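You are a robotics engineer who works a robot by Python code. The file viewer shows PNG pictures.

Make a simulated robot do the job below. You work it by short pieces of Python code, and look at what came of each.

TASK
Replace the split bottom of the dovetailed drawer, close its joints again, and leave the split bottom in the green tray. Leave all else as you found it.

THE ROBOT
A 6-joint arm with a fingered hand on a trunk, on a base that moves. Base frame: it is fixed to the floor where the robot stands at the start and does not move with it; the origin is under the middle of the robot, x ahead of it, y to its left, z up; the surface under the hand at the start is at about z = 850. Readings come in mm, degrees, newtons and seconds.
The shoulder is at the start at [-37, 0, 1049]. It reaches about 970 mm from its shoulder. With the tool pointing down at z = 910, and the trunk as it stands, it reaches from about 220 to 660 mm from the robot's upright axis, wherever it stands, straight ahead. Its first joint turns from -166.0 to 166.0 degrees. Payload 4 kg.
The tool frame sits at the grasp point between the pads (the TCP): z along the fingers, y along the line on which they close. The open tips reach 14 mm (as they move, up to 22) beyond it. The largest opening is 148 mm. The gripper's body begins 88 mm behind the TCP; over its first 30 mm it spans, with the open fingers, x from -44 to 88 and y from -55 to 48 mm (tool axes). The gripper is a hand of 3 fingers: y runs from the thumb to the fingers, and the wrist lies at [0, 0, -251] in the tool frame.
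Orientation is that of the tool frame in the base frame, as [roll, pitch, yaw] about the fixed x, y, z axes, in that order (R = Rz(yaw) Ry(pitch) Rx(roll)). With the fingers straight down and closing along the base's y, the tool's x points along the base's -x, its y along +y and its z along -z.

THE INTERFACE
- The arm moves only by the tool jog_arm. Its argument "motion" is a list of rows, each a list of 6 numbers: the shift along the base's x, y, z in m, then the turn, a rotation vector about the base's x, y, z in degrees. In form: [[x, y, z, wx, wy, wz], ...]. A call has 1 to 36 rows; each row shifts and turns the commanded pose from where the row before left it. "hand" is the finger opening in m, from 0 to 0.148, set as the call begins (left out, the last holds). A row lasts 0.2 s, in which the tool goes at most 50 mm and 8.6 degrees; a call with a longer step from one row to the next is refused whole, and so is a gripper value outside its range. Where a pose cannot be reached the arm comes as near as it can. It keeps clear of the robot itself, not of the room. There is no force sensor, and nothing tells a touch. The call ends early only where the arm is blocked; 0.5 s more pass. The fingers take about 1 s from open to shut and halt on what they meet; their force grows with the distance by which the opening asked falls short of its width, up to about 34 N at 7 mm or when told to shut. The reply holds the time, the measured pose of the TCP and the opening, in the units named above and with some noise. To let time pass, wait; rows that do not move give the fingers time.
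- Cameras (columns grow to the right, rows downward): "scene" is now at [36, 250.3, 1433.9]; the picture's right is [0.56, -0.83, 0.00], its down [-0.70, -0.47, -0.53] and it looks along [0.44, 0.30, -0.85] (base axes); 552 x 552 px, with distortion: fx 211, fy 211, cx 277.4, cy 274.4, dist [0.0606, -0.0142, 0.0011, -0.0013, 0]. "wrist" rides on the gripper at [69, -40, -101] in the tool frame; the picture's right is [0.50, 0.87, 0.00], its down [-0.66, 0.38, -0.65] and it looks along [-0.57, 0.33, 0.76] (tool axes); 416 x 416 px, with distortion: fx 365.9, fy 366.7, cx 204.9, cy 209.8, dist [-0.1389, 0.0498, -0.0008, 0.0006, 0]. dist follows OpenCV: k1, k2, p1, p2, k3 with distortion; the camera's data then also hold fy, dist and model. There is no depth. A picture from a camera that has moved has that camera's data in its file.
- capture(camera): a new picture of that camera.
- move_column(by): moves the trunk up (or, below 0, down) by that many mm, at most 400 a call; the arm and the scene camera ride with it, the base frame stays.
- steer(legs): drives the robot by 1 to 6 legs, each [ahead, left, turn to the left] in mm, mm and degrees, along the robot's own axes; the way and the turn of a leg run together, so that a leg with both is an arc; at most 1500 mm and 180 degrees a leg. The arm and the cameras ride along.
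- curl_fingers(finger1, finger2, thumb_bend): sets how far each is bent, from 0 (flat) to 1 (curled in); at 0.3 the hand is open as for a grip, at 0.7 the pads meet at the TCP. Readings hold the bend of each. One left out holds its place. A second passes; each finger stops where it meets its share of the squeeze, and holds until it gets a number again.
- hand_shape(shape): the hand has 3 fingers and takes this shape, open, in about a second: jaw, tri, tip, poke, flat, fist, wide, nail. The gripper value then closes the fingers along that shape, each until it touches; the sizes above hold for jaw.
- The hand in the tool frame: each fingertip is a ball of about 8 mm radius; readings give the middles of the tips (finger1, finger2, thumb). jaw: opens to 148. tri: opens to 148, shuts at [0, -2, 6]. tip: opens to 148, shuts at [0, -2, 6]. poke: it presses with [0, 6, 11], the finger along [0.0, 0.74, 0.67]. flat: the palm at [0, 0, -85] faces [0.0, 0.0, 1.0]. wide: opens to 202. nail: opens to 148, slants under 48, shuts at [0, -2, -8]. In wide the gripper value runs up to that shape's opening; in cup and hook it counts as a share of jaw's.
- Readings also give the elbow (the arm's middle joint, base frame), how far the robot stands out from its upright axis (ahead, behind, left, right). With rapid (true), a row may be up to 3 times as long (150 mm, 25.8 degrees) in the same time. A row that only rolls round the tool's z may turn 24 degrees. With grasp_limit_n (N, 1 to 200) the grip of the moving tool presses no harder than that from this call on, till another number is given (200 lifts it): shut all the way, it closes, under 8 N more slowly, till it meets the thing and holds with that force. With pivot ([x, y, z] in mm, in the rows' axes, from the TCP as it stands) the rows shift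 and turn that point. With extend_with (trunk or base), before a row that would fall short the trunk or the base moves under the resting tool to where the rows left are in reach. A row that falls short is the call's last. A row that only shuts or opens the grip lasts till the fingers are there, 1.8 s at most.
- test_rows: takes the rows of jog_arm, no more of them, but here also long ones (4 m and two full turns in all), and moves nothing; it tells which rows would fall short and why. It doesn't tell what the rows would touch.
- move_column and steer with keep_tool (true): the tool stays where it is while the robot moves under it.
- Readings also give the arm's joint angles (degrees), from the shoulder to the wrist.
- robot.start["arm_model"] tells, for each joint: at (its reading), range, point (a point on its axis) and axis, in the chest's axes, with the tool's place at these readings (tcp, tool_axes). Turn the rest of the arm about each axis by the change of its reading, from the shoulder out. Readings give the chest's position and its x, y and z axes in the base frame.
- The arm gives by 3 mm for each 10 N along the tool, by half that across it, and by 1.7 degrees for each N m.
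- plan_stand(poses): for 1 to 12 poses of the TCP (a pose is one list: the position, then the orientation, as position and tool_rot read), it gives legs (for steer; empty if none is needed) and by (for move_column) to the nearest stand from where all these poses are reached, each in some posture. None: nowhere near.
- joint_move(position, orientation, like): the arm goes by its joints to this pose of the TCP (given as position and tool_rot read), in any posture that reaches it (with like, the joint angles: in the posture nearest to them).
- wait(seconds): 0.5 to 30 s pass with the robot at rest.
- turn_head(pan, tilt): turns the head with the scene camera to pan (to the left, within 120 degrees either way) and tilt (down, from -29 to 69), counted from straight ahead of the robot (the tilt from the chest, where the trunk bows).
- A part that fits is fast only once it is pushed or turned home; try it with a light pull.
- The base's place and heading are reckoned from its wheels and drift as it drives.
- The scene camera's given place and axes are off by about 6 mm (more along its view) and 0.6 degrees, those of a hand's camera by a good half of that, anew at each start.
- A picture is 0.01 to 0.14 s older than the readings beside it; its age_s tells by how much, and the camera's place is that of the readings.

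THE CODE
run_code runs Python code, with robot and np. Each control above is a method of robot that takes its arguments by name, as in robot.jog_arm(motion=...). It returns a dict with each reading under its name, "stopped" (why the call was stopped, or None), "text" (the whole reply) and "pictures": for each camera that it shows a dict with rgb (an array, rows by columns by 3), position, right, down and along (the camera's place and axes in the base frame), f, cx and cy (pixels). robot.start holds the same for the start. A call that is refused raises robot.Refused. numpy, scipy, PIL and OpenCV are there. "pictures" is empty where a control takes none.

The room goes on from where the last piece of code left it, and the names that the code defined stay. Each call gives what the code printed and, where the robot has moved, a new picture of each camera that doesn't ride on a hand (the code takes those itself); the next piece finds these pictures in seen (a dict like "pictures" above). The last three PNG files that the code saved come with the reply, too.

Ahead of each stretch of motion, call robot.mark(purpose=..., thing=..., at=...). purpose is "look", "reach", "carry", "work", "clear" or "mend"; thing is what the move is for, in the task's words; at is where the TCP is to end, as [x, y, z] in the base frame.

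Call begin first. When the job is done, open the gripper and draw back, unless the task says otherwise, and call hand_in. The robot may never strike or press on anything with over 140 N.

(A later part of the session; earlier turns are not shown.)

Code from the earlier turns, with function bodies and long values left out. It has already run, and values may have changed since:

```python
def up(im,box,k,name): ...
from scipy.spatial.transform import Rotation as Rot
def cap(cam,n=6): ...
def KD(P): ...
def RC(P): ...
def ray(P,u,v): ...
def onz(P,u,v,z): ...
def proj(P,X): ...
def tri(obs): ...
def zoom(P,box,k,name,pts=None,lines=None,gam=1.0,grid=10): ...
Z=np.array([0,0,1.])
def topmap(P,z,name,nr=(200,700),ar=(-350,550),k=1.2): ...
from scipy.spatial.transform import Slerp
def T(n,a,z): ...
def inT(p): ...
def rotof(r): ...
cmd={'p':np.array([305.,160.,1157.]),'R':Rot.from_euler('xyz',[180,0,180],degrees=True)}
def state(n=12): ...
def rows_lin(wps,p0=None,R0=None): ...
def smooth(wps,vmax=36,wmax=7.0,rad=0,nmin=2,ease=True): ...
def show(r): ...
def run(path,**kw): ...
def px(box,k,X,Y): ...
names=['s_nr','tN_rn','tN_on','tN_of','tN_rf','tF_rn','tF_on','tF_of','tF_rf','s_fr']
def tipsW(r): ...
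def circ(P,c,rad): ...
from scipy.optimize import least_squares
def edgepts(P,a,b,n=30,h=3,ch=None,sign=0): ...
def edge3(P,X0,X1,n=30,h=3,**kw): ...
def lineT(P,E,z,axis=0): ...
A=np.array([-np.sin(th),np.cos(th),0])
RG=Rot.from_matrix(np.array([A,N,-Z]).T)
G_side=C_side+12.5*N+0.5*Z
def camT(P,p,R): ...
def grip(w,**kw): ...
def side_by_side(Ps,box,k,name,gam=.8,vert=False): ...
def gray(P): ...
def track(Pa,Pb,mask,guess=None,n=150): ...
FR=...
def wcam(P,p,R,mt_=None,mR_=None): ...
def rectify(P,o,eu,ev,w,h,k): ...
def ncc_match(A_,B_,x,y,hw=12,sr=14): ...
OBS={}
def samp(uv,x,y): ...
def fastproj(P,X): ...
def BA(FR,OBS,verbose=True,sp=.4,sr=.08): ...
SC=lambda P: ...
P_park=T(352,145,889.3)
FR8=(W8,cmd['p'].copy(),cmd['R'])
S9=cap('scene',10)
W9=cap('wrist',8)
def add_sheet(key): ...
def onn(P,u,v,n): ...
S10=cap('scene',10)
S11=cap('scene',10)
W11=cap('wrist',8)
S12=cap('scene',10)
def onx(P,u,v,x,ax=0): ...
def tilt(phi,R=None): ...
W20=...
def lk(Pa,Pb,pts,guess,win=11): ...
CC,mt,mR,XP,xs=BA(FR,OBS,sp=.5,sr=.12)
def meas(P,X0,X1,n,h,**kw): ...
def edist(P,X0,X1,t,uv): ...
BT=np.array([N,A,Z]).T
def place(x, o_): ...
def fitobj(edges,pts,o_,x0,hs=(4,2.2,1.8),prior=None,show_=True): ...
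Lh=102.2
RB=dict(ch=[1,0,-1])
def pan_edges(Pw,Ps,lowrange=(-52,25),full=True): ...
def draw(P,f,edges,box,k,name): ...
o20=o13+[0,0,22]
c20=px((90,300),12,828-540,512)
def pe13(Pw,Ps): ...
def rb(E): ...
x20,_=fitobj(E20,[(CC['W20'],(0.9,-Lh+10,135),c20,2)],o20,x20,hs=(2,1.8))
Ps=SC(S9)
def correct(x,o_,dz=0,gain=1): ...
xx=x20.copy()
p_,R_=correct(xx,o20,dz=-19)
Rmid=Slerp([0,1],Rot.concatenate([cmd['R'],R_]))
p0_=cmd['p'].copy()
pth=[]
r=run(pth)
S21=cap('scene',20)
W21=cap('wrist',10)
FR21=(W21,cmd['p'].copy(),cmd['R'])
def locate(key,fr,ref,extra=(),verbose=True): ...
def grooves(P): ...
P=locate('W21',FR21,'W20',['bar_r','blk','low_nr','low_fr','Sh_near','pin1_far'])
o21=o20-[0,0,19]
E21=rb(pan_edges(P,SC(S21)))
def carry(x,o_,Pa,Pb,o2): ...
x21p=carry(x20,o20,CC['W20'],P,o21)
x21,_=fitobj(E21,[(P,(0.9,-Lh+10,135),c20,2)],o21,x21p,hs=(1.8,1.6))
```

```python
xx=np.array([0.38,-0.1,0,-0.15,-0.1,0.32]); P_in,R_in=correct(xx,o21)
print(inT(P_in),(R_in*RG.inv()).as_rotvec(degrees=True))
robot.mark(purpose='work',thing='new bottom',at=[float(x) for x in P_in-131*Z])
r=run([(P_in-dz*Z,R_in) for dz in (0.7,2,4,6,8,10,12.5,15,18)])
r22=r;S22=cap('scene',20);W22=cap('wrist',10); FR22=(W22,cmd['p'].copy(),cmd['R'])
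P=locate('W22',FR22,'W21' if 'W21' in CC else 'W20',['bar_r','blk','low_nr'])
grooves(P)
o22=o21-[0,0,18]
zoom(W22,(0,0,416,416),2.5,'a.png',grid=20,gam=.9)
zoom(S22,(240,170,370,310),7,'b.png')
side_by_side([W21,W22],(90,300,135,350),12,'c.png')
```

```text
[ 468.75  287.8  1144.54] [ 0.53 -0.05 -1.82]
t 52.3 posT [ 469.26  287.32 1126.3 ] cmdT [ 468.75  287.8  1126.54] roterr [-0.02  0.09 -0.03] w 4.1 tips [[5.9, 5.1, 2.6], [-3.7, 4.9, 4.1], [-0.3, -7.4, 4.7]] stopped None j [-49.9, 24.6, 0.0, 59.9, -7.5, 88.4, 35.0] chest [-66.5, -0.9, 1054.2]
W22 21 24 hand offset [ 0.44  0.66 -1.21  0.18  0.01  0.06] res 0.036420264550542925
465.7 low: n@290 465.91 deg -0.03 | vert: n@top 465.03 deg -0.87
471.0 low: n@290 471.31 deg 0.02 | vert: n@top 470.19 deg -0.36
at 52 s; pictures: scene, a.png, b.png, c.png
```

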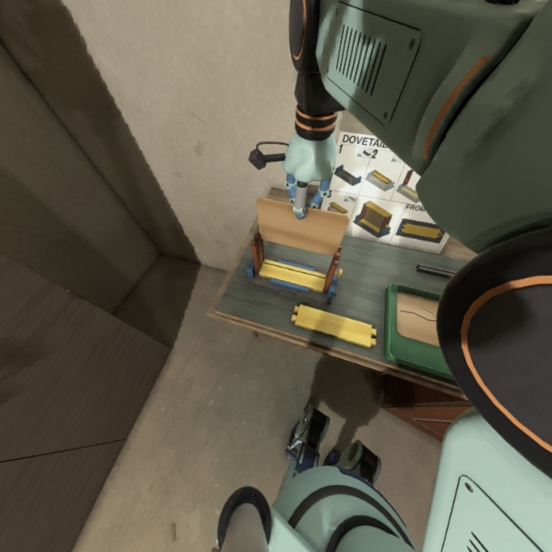

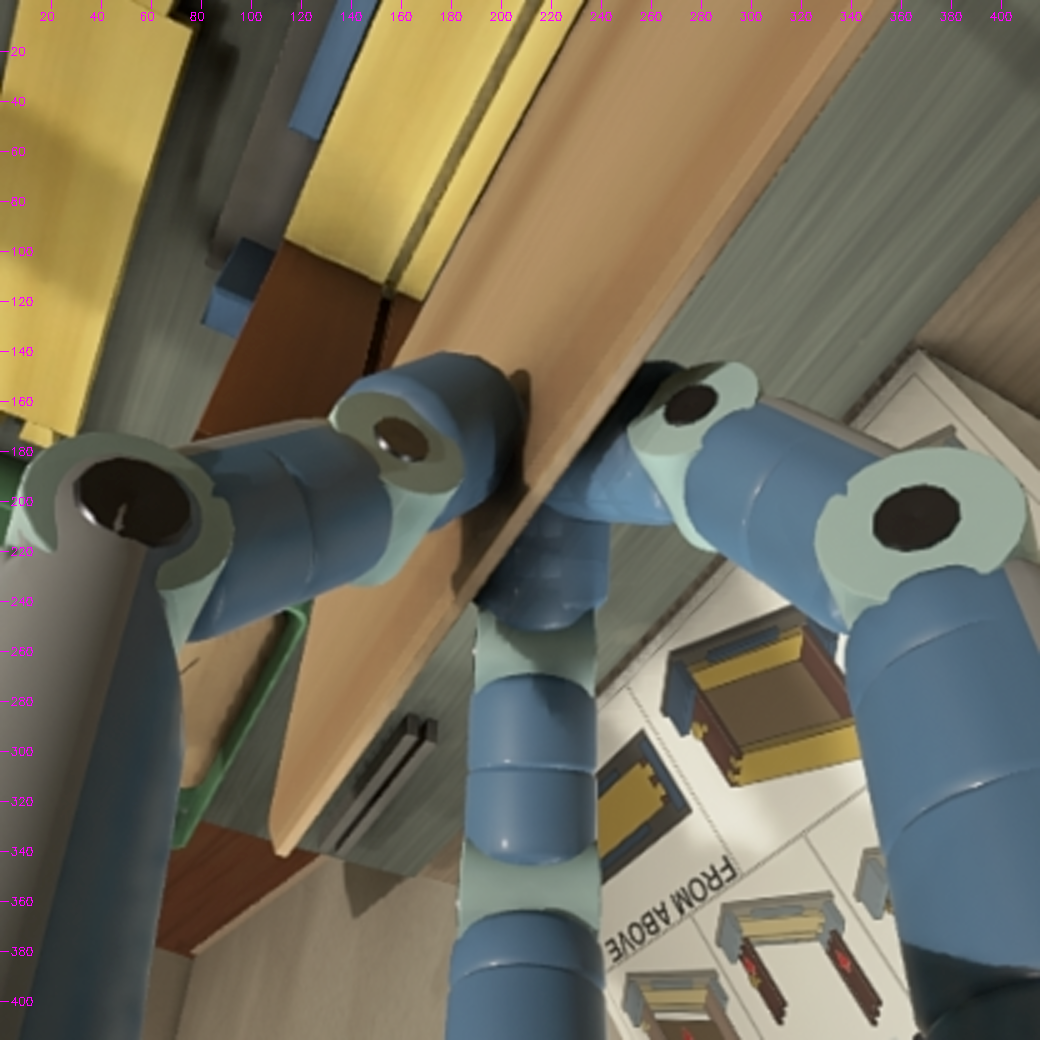

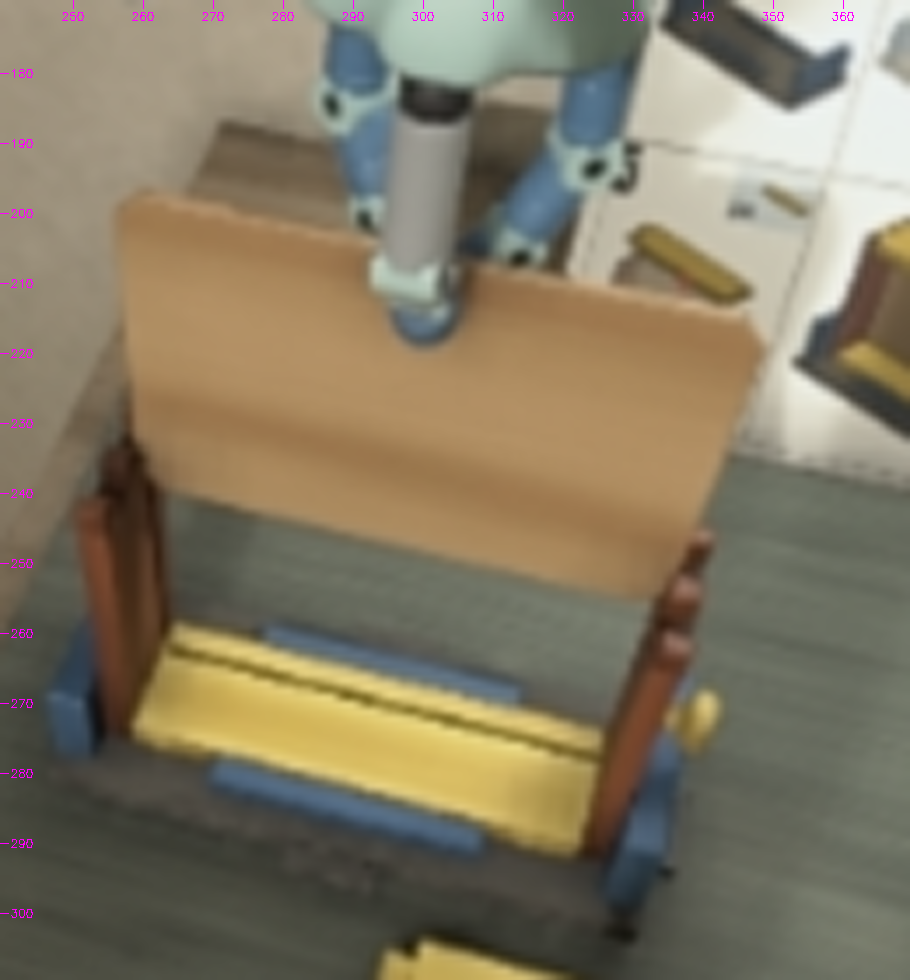

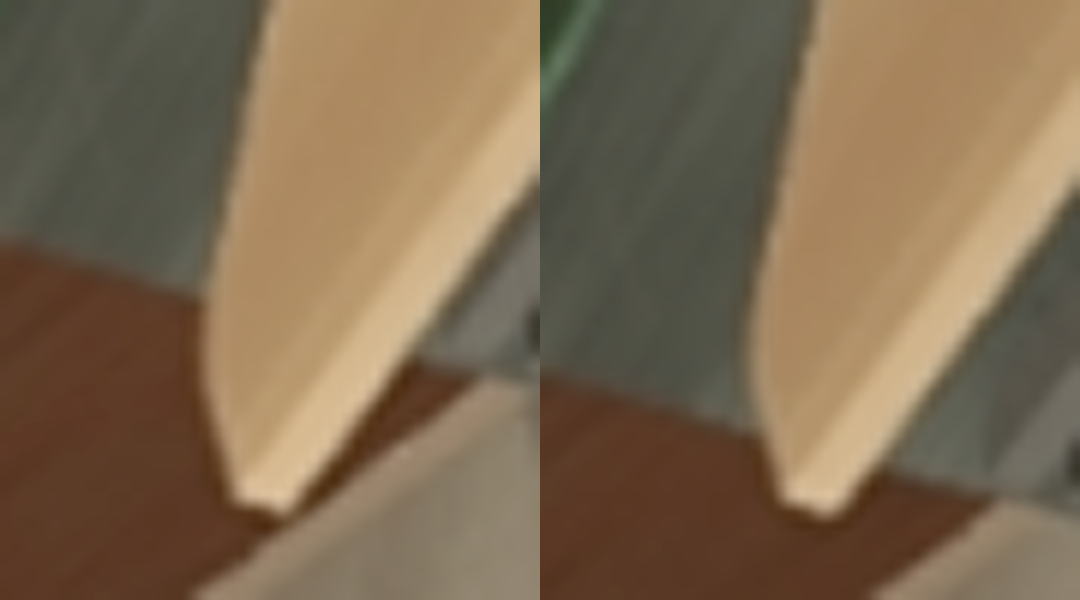

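```python
r=run(smooth([(P_in-119*Z,R_in)],vmax=11))
r23=r;S23=cap('scene',20);W23=cap('wrist',10); FR23=(W23,cmd['p'].copy(),cmd['R'])
zoom(W23,(0,0,416,416),2.5,'a.png',grid=20,gam=.9)
side_by_side([S12,S23],(240,215,355,305),7,'b.png',vert=True)
side_by_side([W22,W23],(90,300,135,350),12,'c.png')
```

```text
t 55.1 posT [ 469.73  286.45 1024.1 ] cmdT [ 468.75  287.8  1025.54] roterr [-0.02  0.09 -0.03] w 4.2 tips [[5.9, 5.1, 2.6], [-3.7, 4.9, 4.1], [-0.3, -7.4, 4.7]] stopped None j [-48.4, 25.5, 0.0, 75.0, -7.7, 72.4, 35.6] chest [-66.5, -0.9, 1054.2]
at 55 s; pictures: scene, a.png, b.png, c.png
```

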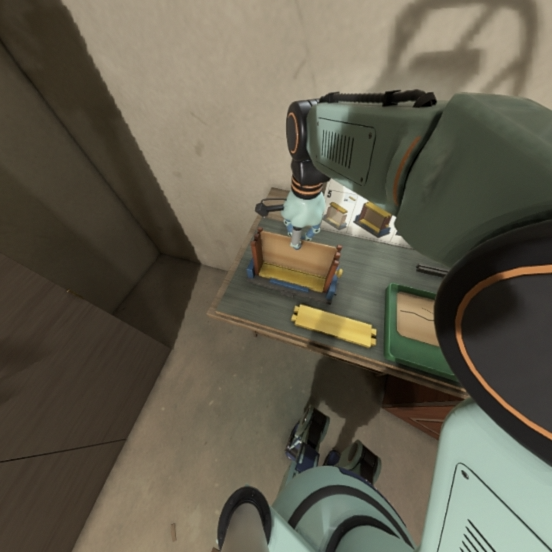

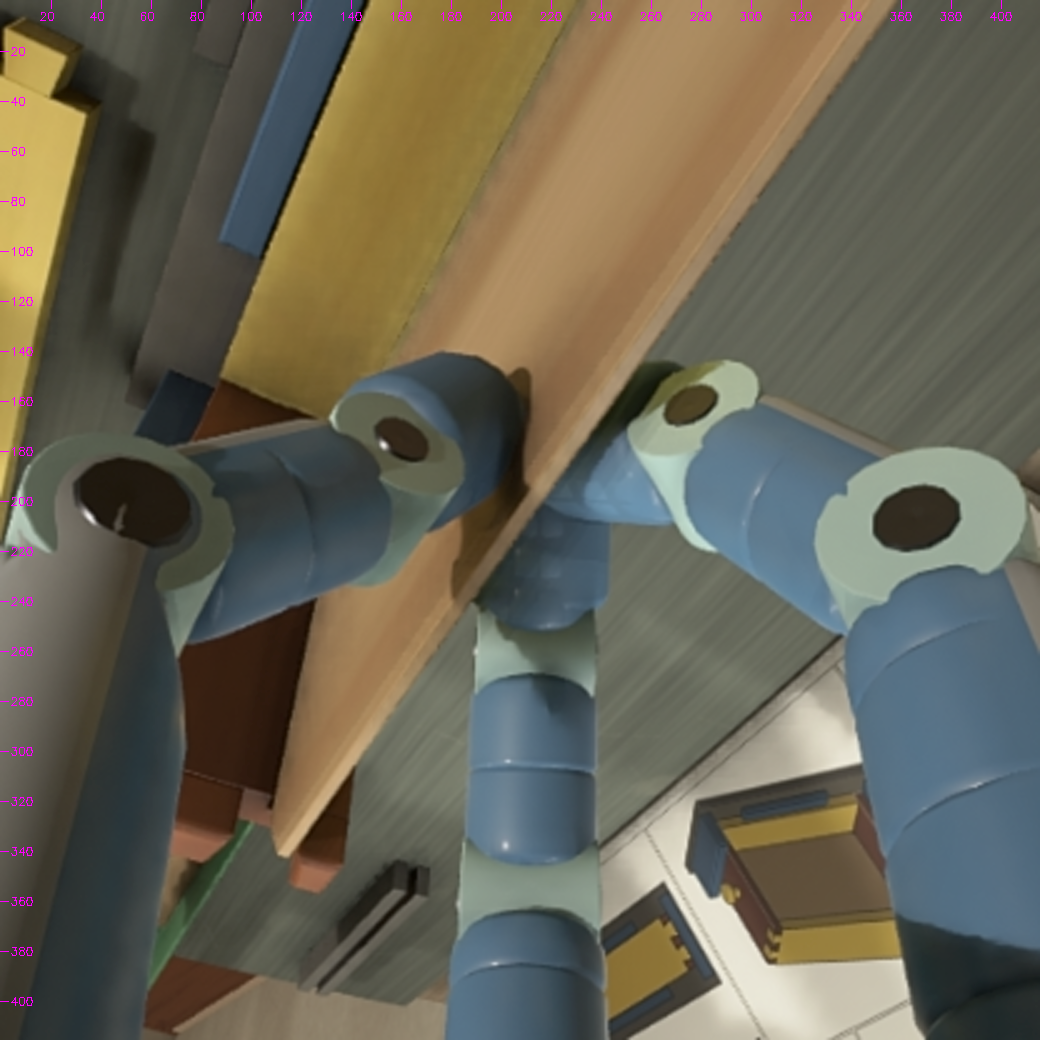

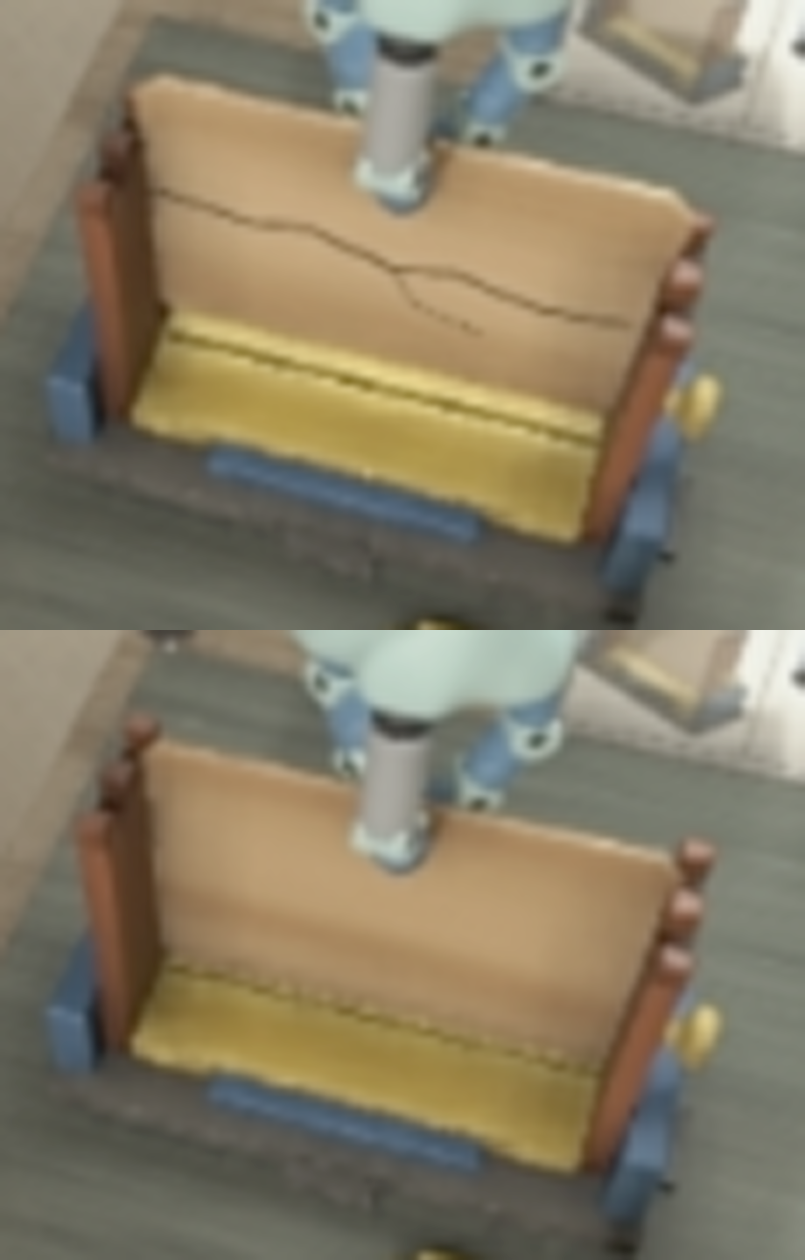

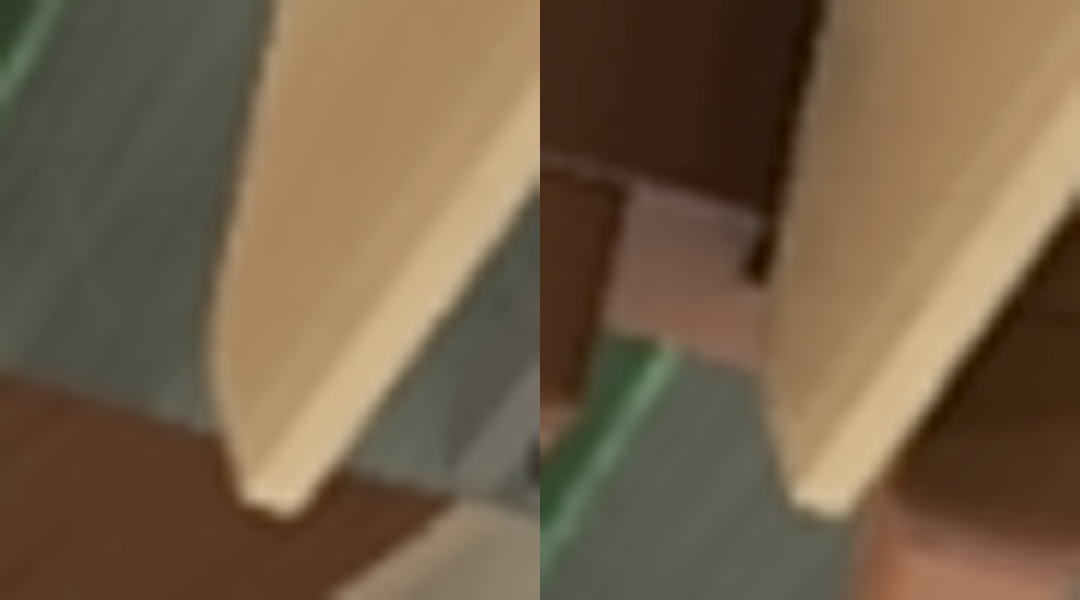

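```python
r=run([(P_in-dz*Z,R_in) for dz in (121.5,124.5,127.5,130,132,133.5)])
r24=r;S24=cap('scene',20);W24=cap('wrist',10); FR24=(W24,cmd['p'].copy(),cmd['R'])
side_by_side([W11,W24],(70,300,140,380),9,'a.png',gam=.7)
side_by_side([S11,S24],(240,215,355,305),7,'b.png',vert=True)
for Pk in (S9,S10,S24):
    Ps=SC(Pk); out=[]
    for a_,b_ in [((468.4,375,1026),(468.4,340,1026)),((468.4,240,1026),(468.4,205,1026))]:
        t,uv=meas(Ps,T(*a_),T(*b_),12,1.8,**RB); out.append(np.mean([onn(Ps,*u,468.4)[2] for u in uv]))
    print('top edge z',np.array(out))
```

```text
t 56.4 posT [ 470.6   286.93 1013.3 ] cmdT [ 468.75  287.8  1011.04] roterr [ 0.1   0.01 -0.03] w 4.3 tips [[5.9, 5.1, 2.6], [-3.7, 4.9, 4.1], [-0.3, -7.4, 4.7]] stopped None j [-48.2, 25.9, 0.0, 76.1, -7.7, 70.7, 35.7] chest [-66.8, -1.2, 1054.2]
top edge z [1026.59 1026.7 ]
top edge z [1026.2  1026.55]
top edge z [1026.42 1027.37]
at 56 s; pictures: scene, a.png, b.png
```

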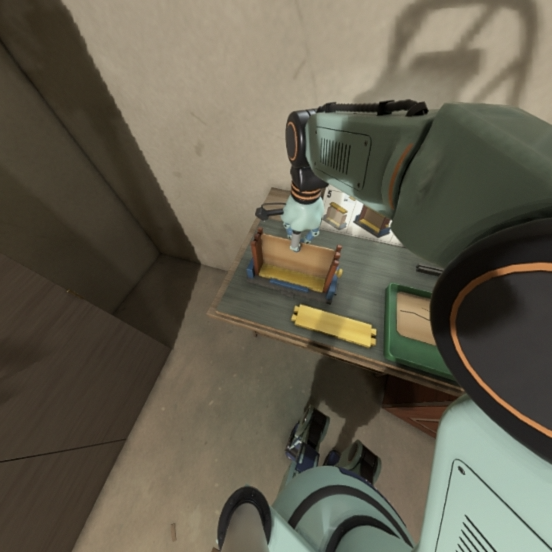

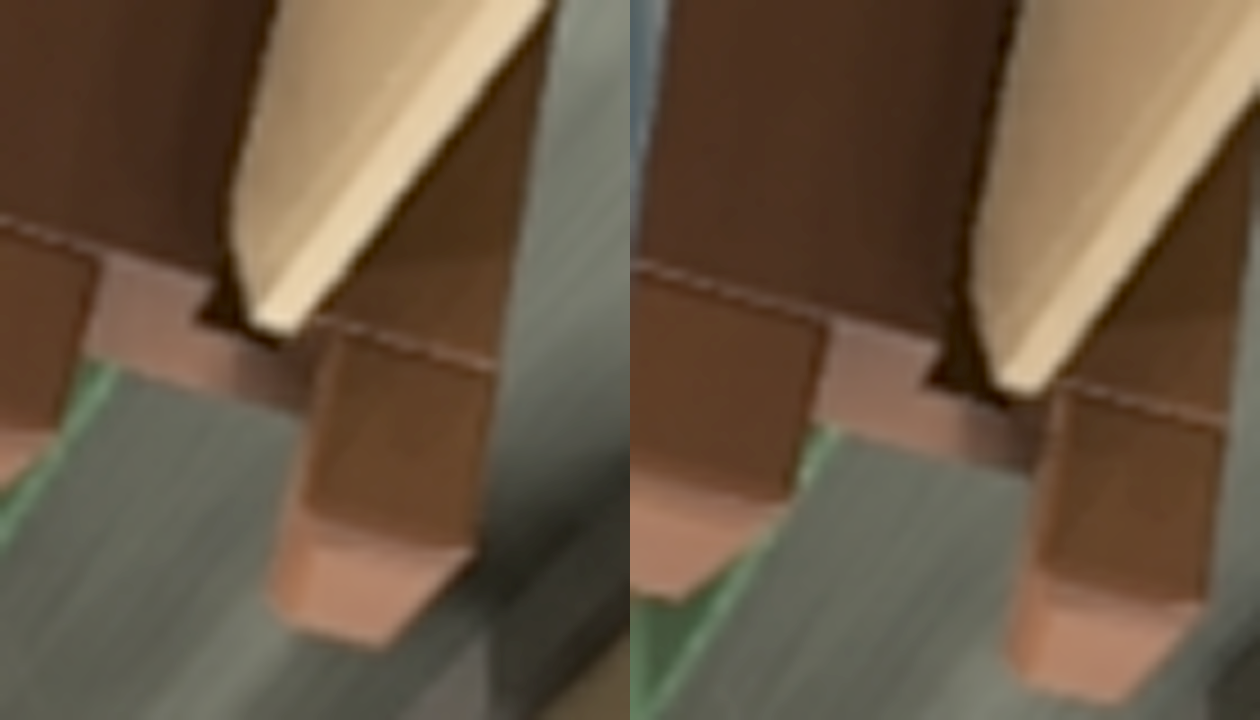

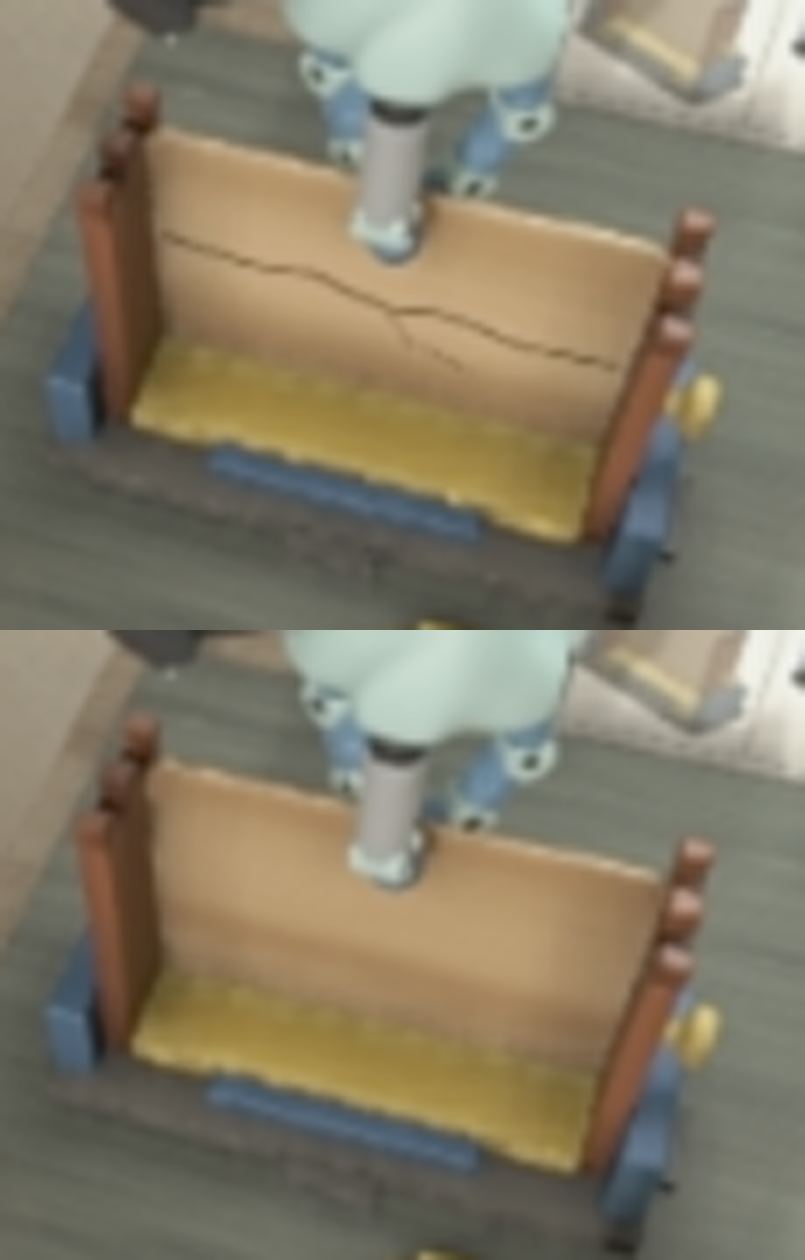

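```python
robot.mark(purpose='clear',thing='new bottom',at=[float(x) for x in G_side+34*Z])
r=grip(0.05)
r=run(smooth([(T(468.5,288,1045),R_in),(G_side+34*Z,RG)],vmax=22,rad=10),hand=0.104)
r25=r;S25=cap('scene',20);W25=cap('wrist',10); FR25=(W25,cmd['p'].copy(),cmd['R'])
zoom(W25,(0,0,416,416),2.5,'a.png',grid=20,gam=.9)
side_by_side([S9,S25],(240,215,355,305),7,'b.png',vert=True)
side_by_side([W9,W25],(35,195,165,295),6,'c.png',vert=True,gam=.7)
```

```text
t 57.8 posT [ 470.05  287.19 1011.2 ] cmdT [ 468.75  287.8  1011.04] roterr [-0.02  0.09 -0.03] w 51.1 tips [[28.2, 15.1, 5.8], [-27.9, 16.1, 5.3], [1.0, -33.9, 6.0]] stopped None j [-48.2, 26.0, 0.0, 76.4, -7.7, 70.5, 35.7] chest [-66.6, -1.0, 1054.2]
t 59.0 posT [ 466.24  287.69 1070.5 ] cmdT [ 465.44  289.56 1068.6 ] roterr [ 0.12 -0.07 -0.05] w 101.2 tips [[51.7, 30.1, 6.2], [-51.1, 31.1, 5.8], [0.1, -59.8, 5.7]] stopped None j [-49.5, 24.2, 0.0, 69.8, -8.0, 79.1, 34.1] chest [-66.6, -1.2, 1054.2]
at 59 s; pictures: scene, a.png, b.png, c.png
```

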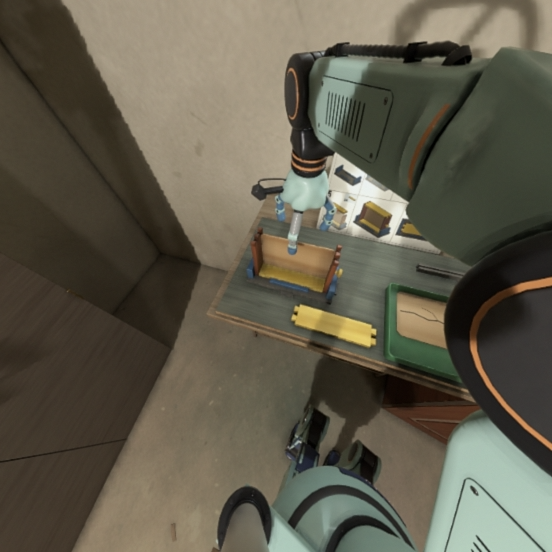

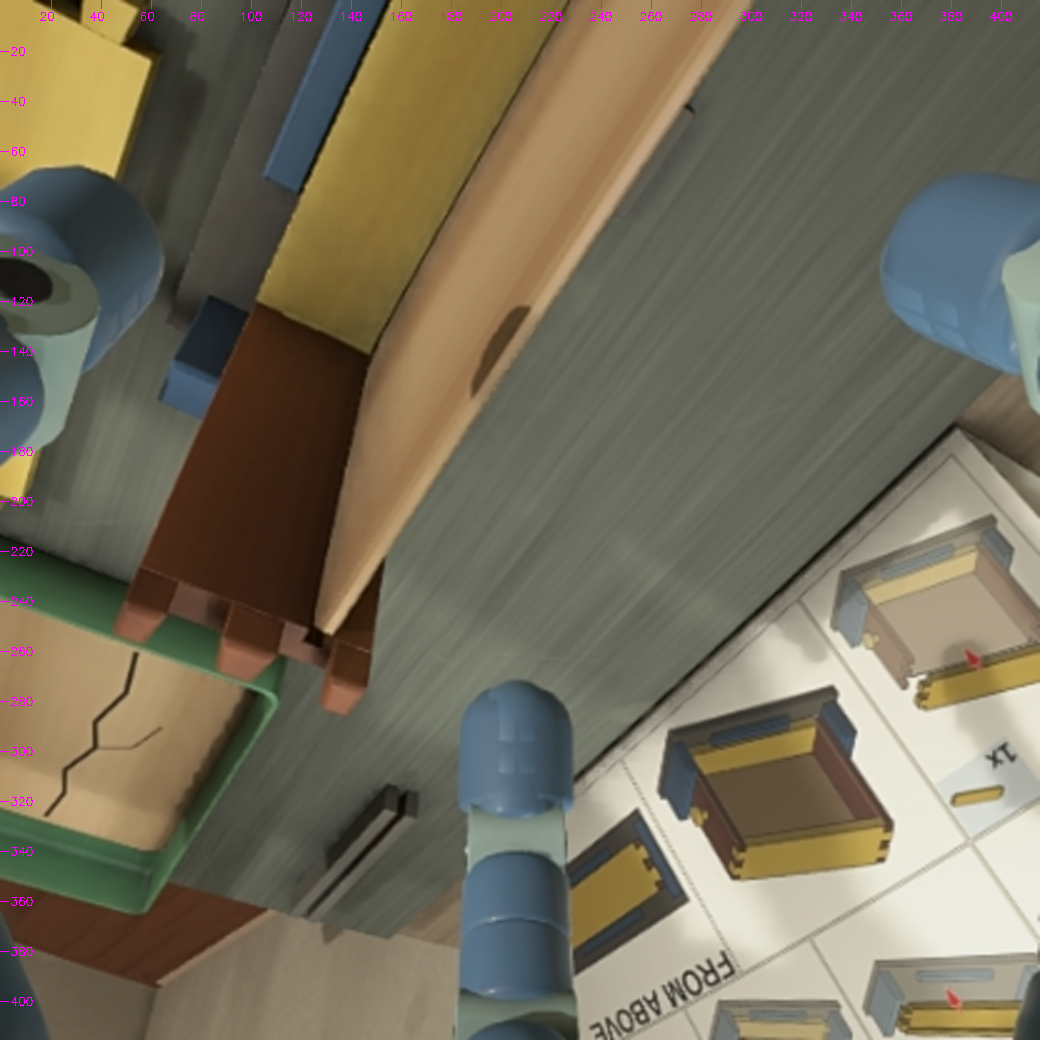

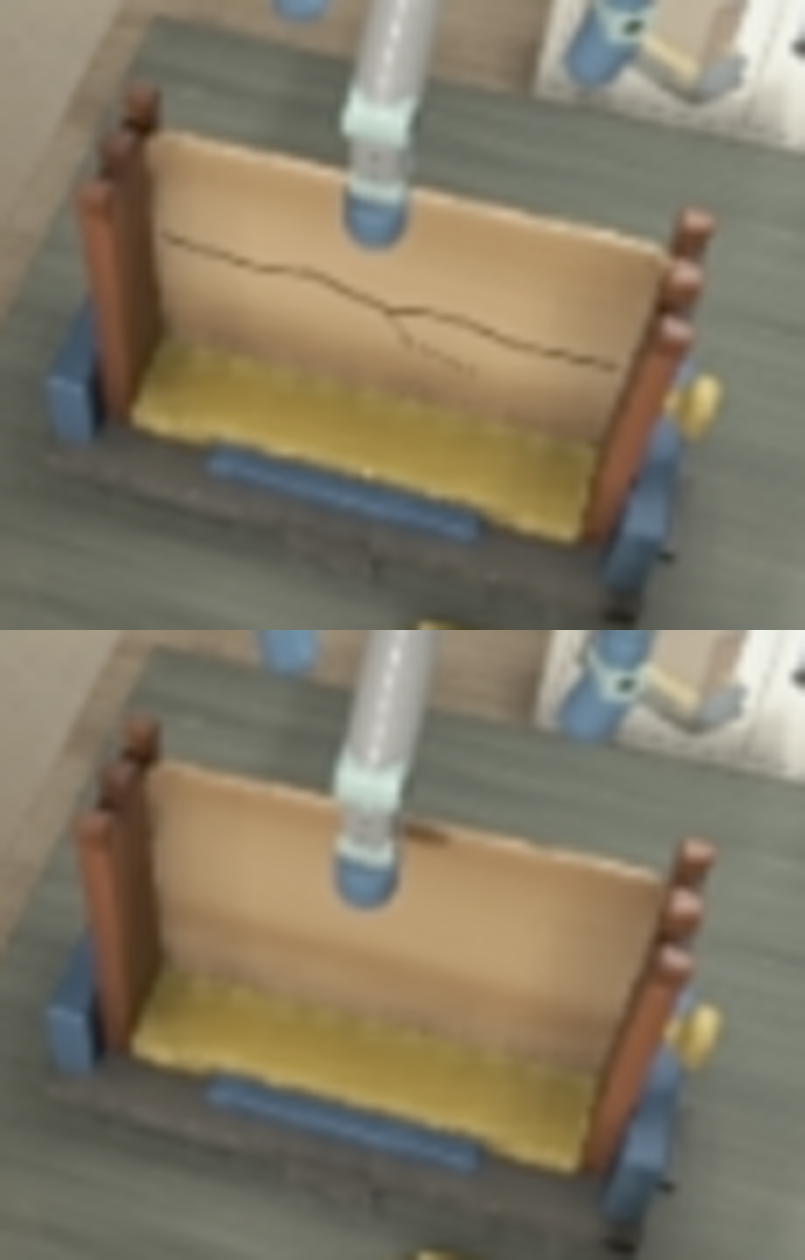

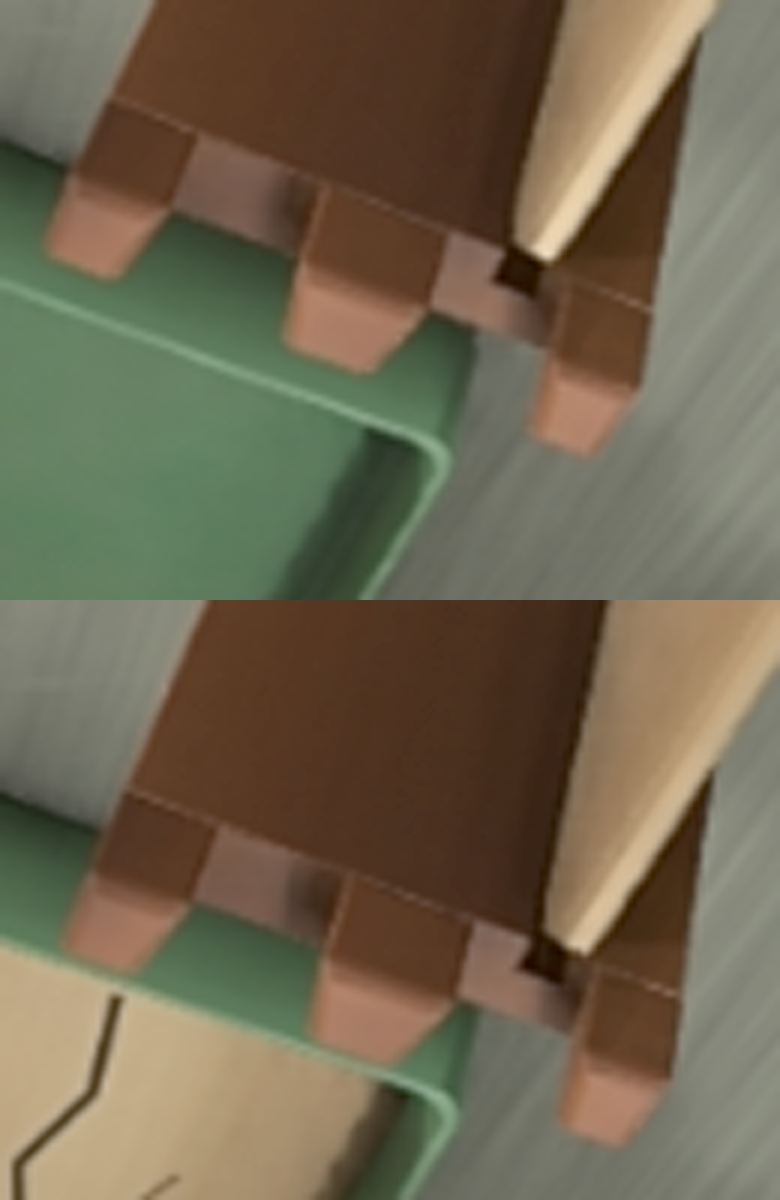

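```python
P=locate('W25',FR25,'W9',['bar_r','blk','blk_out_top','tray_fl'])
for nm in ['low_nr','Sh_near','pin1_far','pin2_near','pin2_far','Sh_far','g_out_near']:
    g=fastproj(P,XP[nm])[0]+(np.array(OBS[nm]['W9'])-fastproj(CC['W9'],XP[nm])[0]); q=lk(W9,W25,[OBS[nm]['W9']],[g],win=9)[0]
    z=XP[nm][2]; print(nm,'shift',inT(onz(P,*q,z))-inT(onz(P,*g,z)))
# model of the top side about its top centre
o_s=np.array([453.7,289.0,1033.4]); Wh=29.2; Ls=97.15; Lt=109.45
print([ (n,(inT(XP[n])-o_s).round(1)) for n in names])
TAIL=[(-21.2,-4.55),(4.9,21.5)]
def side_edges(Pw,Ps=None,gripped=True):
    YB=dict(ch=[.5,.5,-1],sign=0)
    E=[(Pw,(-Wh,-92,0),(-Wh,-40,0),14,1,1,YB),(Pw,(-Wh,25,0),(-Wh,52,0),10,1,1,YB),
       (Pw,(Wh,-92,0),(Wh,-72,0),8,1,1,YB),(Pw,(Wh,-22,0),(Wh,8,0),10,1,1,YB),(Pw,(Wh,58,0),(Wh,72,0),6,1,1,YB),
       (Pw,(-19,-Lt,0),(-6.5,-Lt,0),8,1,1,YB),(Pw,(7,-Lt,0),(19.5,-Lt,0),8,1,1,YB),
       (Pw,(21.5,-Ls,0),(27.5,-Ls,0),4,1,1,YB),(Pw,(-27.5,-Ls,0),(-23.5,-Ls,0),3,1,1,YB)]
    if Ps is not None:
        E+=[(Ps,(Wh,60,0),(Wh,90,0),8,.7,.6,YB),(Ps,(Wh,-60,0),(Wh,-90,0),8,.7,.6,YB)]
    return E
def side_corner_pts(Pw,Pref,uvref,guessf,which=(0,2,3,6,7,9)):
    out=[]
    for i in which:
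        q=inT(XP[names[i]])-o_s; g=fastproj(Pw,guessf(q))[0]
        out.append((Pw,q,lk(Pref,Pw,[uvref[i]],[g],win=9)[0],1))
    return out
x2,_=fitobj(side_edges(CC['W2']),[],o_s,np.zeros(6),hs=(2.5,1.8)); print('seated W2',x2)
x5,_=fitobj(side_edges(CC['W5']),[],o_s+[0,0,8],np.zeros(6),hs=(4,2.5,1.8)); print('W5',x5)
P8=wcam(*FR8); o8=inT(P_park)+[-11.7,-.6,-5]
x8,_=fitobj(side_edges(P8),[],o8,np.zeros(6),hs=(7,4,2.5,1.8)); print('mat',o8+x8[:3],x8[3:])
draw(P8,place(x8,o8),side_edges(P8),(0,0,416,416),2.5,'a.png')
```

```text
W25 33 37 hand offset [ 0.06 -0.7   1.24  0.29 -0.22  0.01] res 0.04986461724064384
low_nr shift [ 0.2  -0.29  0.  ]
Sh_near shift [0.01 0.27 0.  ]
pin1_far shift [ 0.39 -0.03  0.  ]
pin2_near shift [0.47 0.09 0.  ]
pin2_far shift [0.33 0.   0.  ]
Sh_far shift [0.29 0.12 0.  ]
g_out_near shift [ 0.23 -0.01  0.  ]
[('s_nr', array([-29.2, -97.3,  -0.1])), ('tN_rn', array([-19.3, -97.1,  -0.1])), ('tN_on', array([ -21.2, -109.5,   -0.1])), ('tN_of', array([  -4.6, -109.2,    0. ])), ('tN_rf', array([ -7. , -97.2,  -0. ])), ('tF_rn', array([  6.9, -97.1,   0.1])), ('tF_on', array([   4.9, -109.3,   -0. ])), ('tF_of', array([  21.3, -109.4,    0.2])), ('tF_rf', array([ 19.2, -97.1,   0. ])), ('s_fr', array([ 29.2, -97. ,   0.1]))]
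  res [(0.0, 0.07), (-0.04, 0.09), (-0.04, 0.04), (-0.01, 0.06), (0.02, 0.04), (0.05, 0.05), (0.1, 0.07), (-0.26, 0.06), (-0.23, 0.03)] []
seated W2 [-0.02 -0.19 -0.42 -0.13 -0.14 -0.05]
  res [(0.01, 0.07), (-0.04, 0.04), (-0.02, 0.03), (-0.02, 0.06), (0.01, 0.05), (0.03, 0.06), (0.07, 0.04), (-0.14, 0.07), (-0.15, 0.01)] []
W5 [ 0.05  0.01 -0.18 -0.14  0.22 -0.19]
  res [(0.04, 0.05), (-0.01, 0.07), (-0.02, 0.04), (-0.05, 0.03), (0.04, 0.18), (0.05, 0.07), (0.13, 0.07), (-0.25, 0.02), (-0.21, 0.01)] []
mat [339.93 143.87 883.28] [ 0.02 -0.16 -0.32]
at 59 s; pictures: a.png
```

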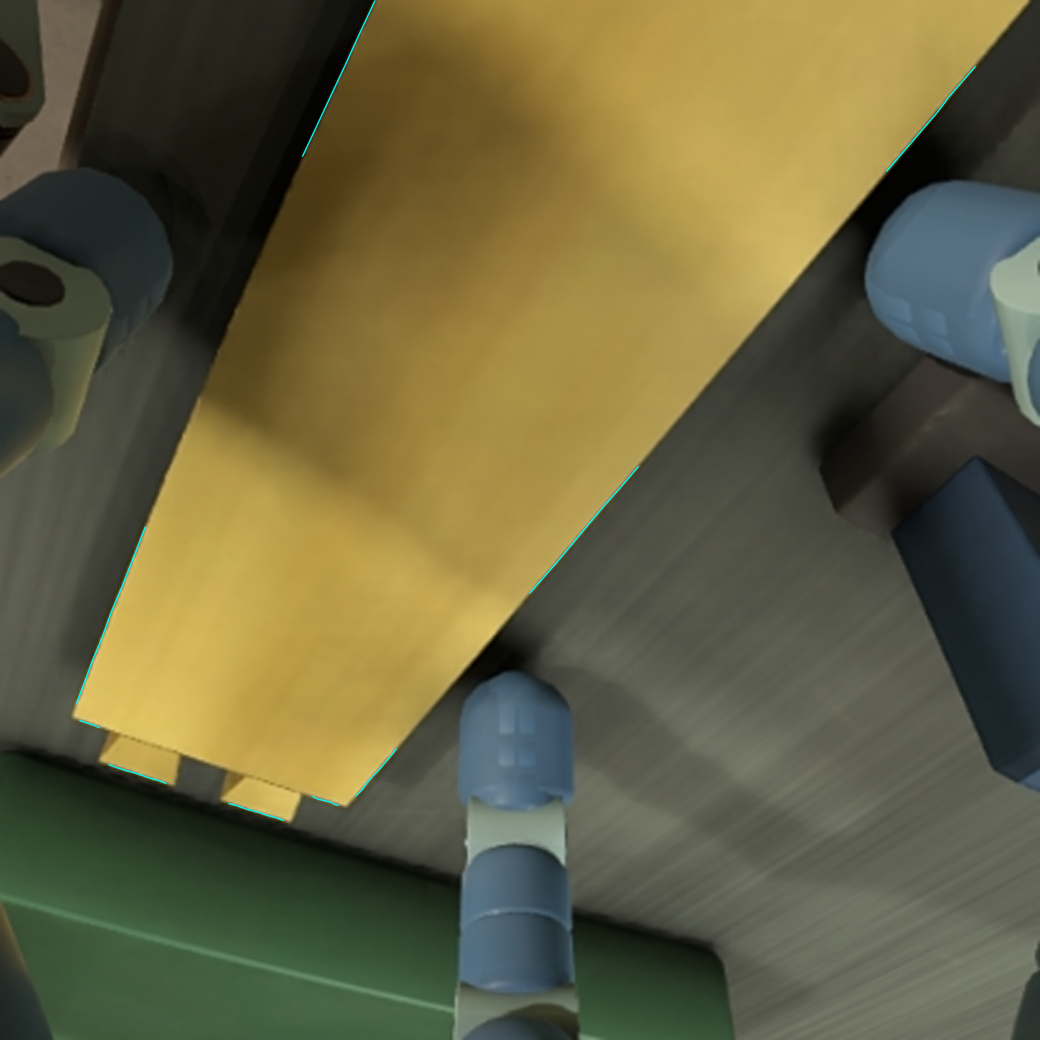

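```python
G_mat=T(351.9,144.5,885.5)
robot.mark(purpose='reach',thing='top side of the drawer',at=[float(x) for x in G_mat])
pth=smooth([(T(353,200,1070),RG),(T(351.9,144.5,950),RG),(G_mat+8*Z,RG)],vmax=38,rad=25)+[(G_mat+2.5*Z,RG),(G_mat,RG)]
print(np.array([inT(p) for p,_ in pth]))
r=run(pth)
W26=cap('wrist',6); FR26=(W26,cmd['p'].copy(),cmd['R']); P=wcam(*FR26)
x26,_=fitobj(side_edges(P),[],o8,x8,hs=(5,3,1.8)); print('mat',o8+x26[:3],x26[3:])
zoom(W26,(0,0,416,416),2.5,'a.png',grid=20,gam=.8)
```

```text
[[ 455.44  281.59 1068.72]
 [ 435.44  265.66 1068.97]
 [ 406.86  242.9  1069.33]
 [ 378.28  220.14 1069.69]
 [ 354.52  198.64 1064.33]
 [ 352.66  182.9  1033.02]
 [ 352.36  167.56  999.86]
 [ 352.05  152.24  966.7 ]
 [ 351.9   144.51  931.86]
 [ 351.9   144.5   906.29]
 [ 351.9   144.5   893.5 ]
 [ 351.9   144.5   888.  ]
 [ 351.9   144.5   885.5 ]]
t 62.0 posT [353.21 144.31 886.2 ] cmdT [351.9 144.5 885.5] roterr [ 0.1   0.03 -0.05] w 101.2 tips [[52.0, 30.2, 5.7], [-51.1, 31.1, 5.8], [0.1, -59.8, 5.7]] stopped None j [-37.1, 12.4, 0.0, 121.3, -10.0, 38.4, 28.2] chest [-66.6, -1.0, 1054.2]
  res [(0.04, 0.05), (-0.05, 0.1), (-0.01, 0.02), (-0.05, 0.04), (0.12, 0.22), (0.07, 0.05), (0.14, 0.06), (-0.25, 0.02), (-0.3, 0.04)] []
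mat [339.87 143.44 882.97] [-0.27  0.12 -0.28]
at 62 s; pictures: scene, a.png
```

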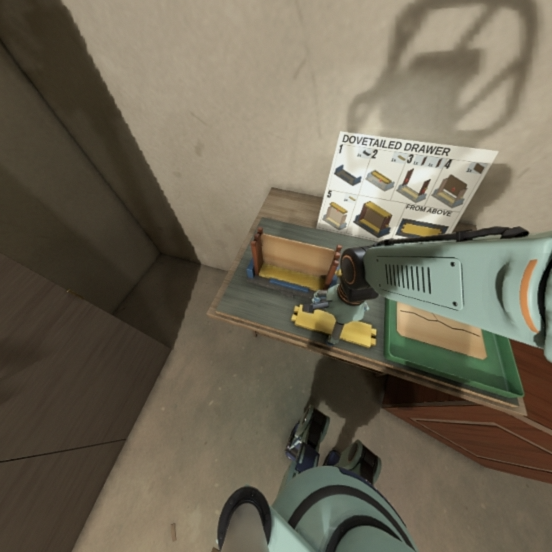

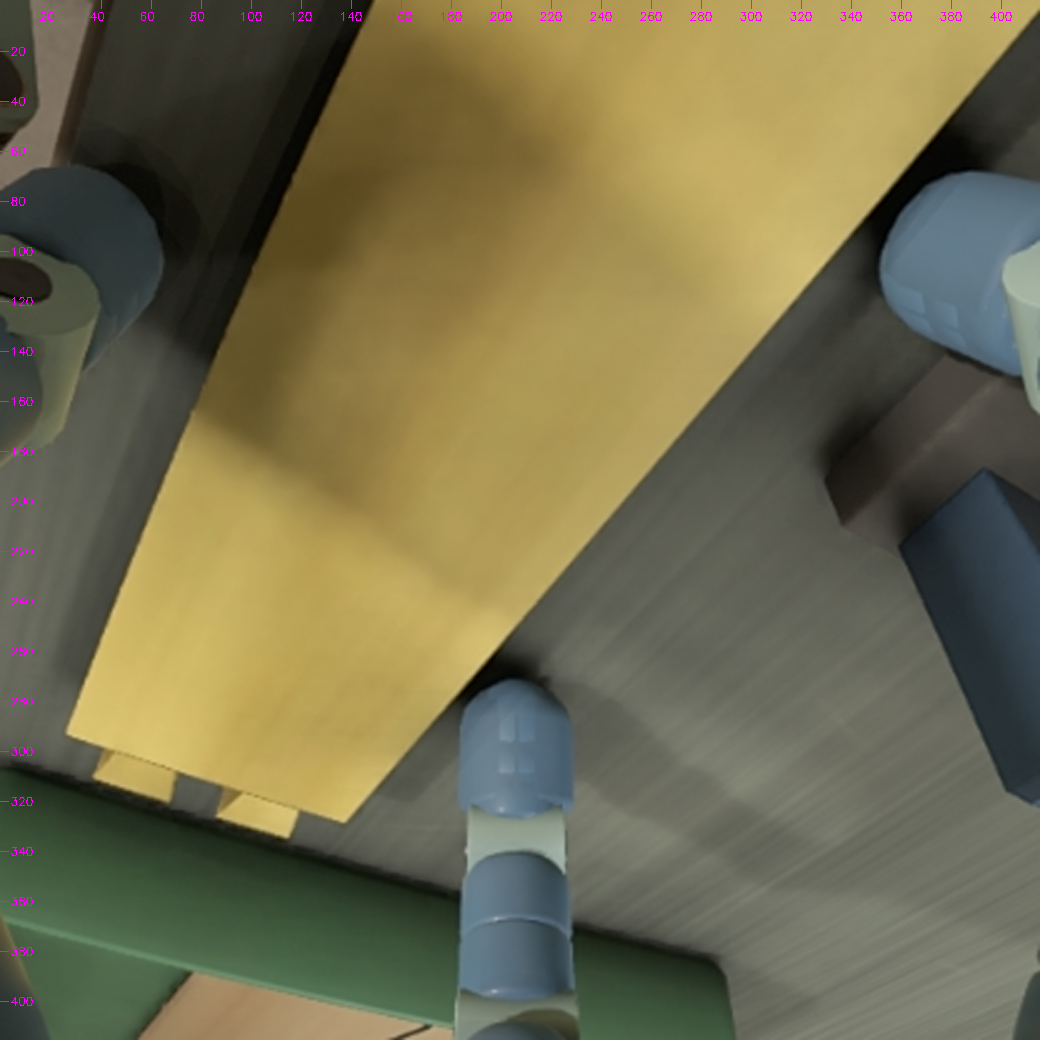

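```python
r=grip(0.073)
W27=cap('wrist',6); P=wcam(W27,cmd['p'],cmd['R'])
x27,_=fitobj(side_edges(P),[],o8,x26,hs=(6,3,1.8)); print('gripped',o8+x27[:3],x27[3:])
robot.mark(purpose='carry',thing='top side of the drawer',at=[float(x) for x in G_side+18*Z])
r=run([(G_mat+dz*Z,RG) for dz in (2,7,15,22)])
W28=cap('wrist',6); P=wcam(W28,cmd['p'],cmd['R'])
x28,_=fitobj(side_edges(P),[],o8+[0,0,22],x27,hs=(6,3,1.8)); print('lifted',o8+x28[:3],x28[3:])
zoom(W28,(0,0,416,416),2.5,'a.png',grid=20,gam=.8)
```

```text
t 63.3 posT [353.21 144.31 886.2 ] cmdT [351.9 144.5 885.5] roterr [ 0.1   0.03 -0.05] w 62.3 tips [[13.5, 20.1, 0.4], [-12.6, 20.9, 0.5], [0.2, -48.0, 6.1]] stopped None j [-37.1, 12.4, 0.0, 121.3, -10.0, 38.4, 28.2] chest [-66.6, -1.0, 1054.2]
  res [(0.02, 0.05), (-0.02, 0.09), (0.02, 0.02), (-0.24, 0.67), (0.06, 0.02), (0.07, 0.07), (0.14, 0.06), (-0.29, 0.04), (-0.45, 0.01)] []
gripped [339.04 143.28 884.74] [-0.35 -3.46 -0.56]
t 64.6 posT [352.33 144.15 907.2 ] cmdT [351.9 144.5 907.5] roterr [ 0.1   0.03 -0.05] w 72.3 tips [[37.5, 21.7, 5.6], [-37.5, 22.2, 6.2], [-0.4, -44.9, 6.0]] stopped None j [-37.5, 9.9, 0.0, 120.4, -9.4, 41.7, 27.7] chest [-66.6, -1.1, 1054.2]
  res [(0.05, 0.68), (-0.14, 0.89), (0.1, 0.62), (-0.05, 0.91), (-0.36, 1.09), (0.08, 0.98), (-0.39, 1.05), (0.53, 0.7), (-0.04, 0.7)] []
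lifted [340.55 141.73 883.04] [ 0.3  -1.19  0.48]
at 65 s; pictures: scene, a.png
```

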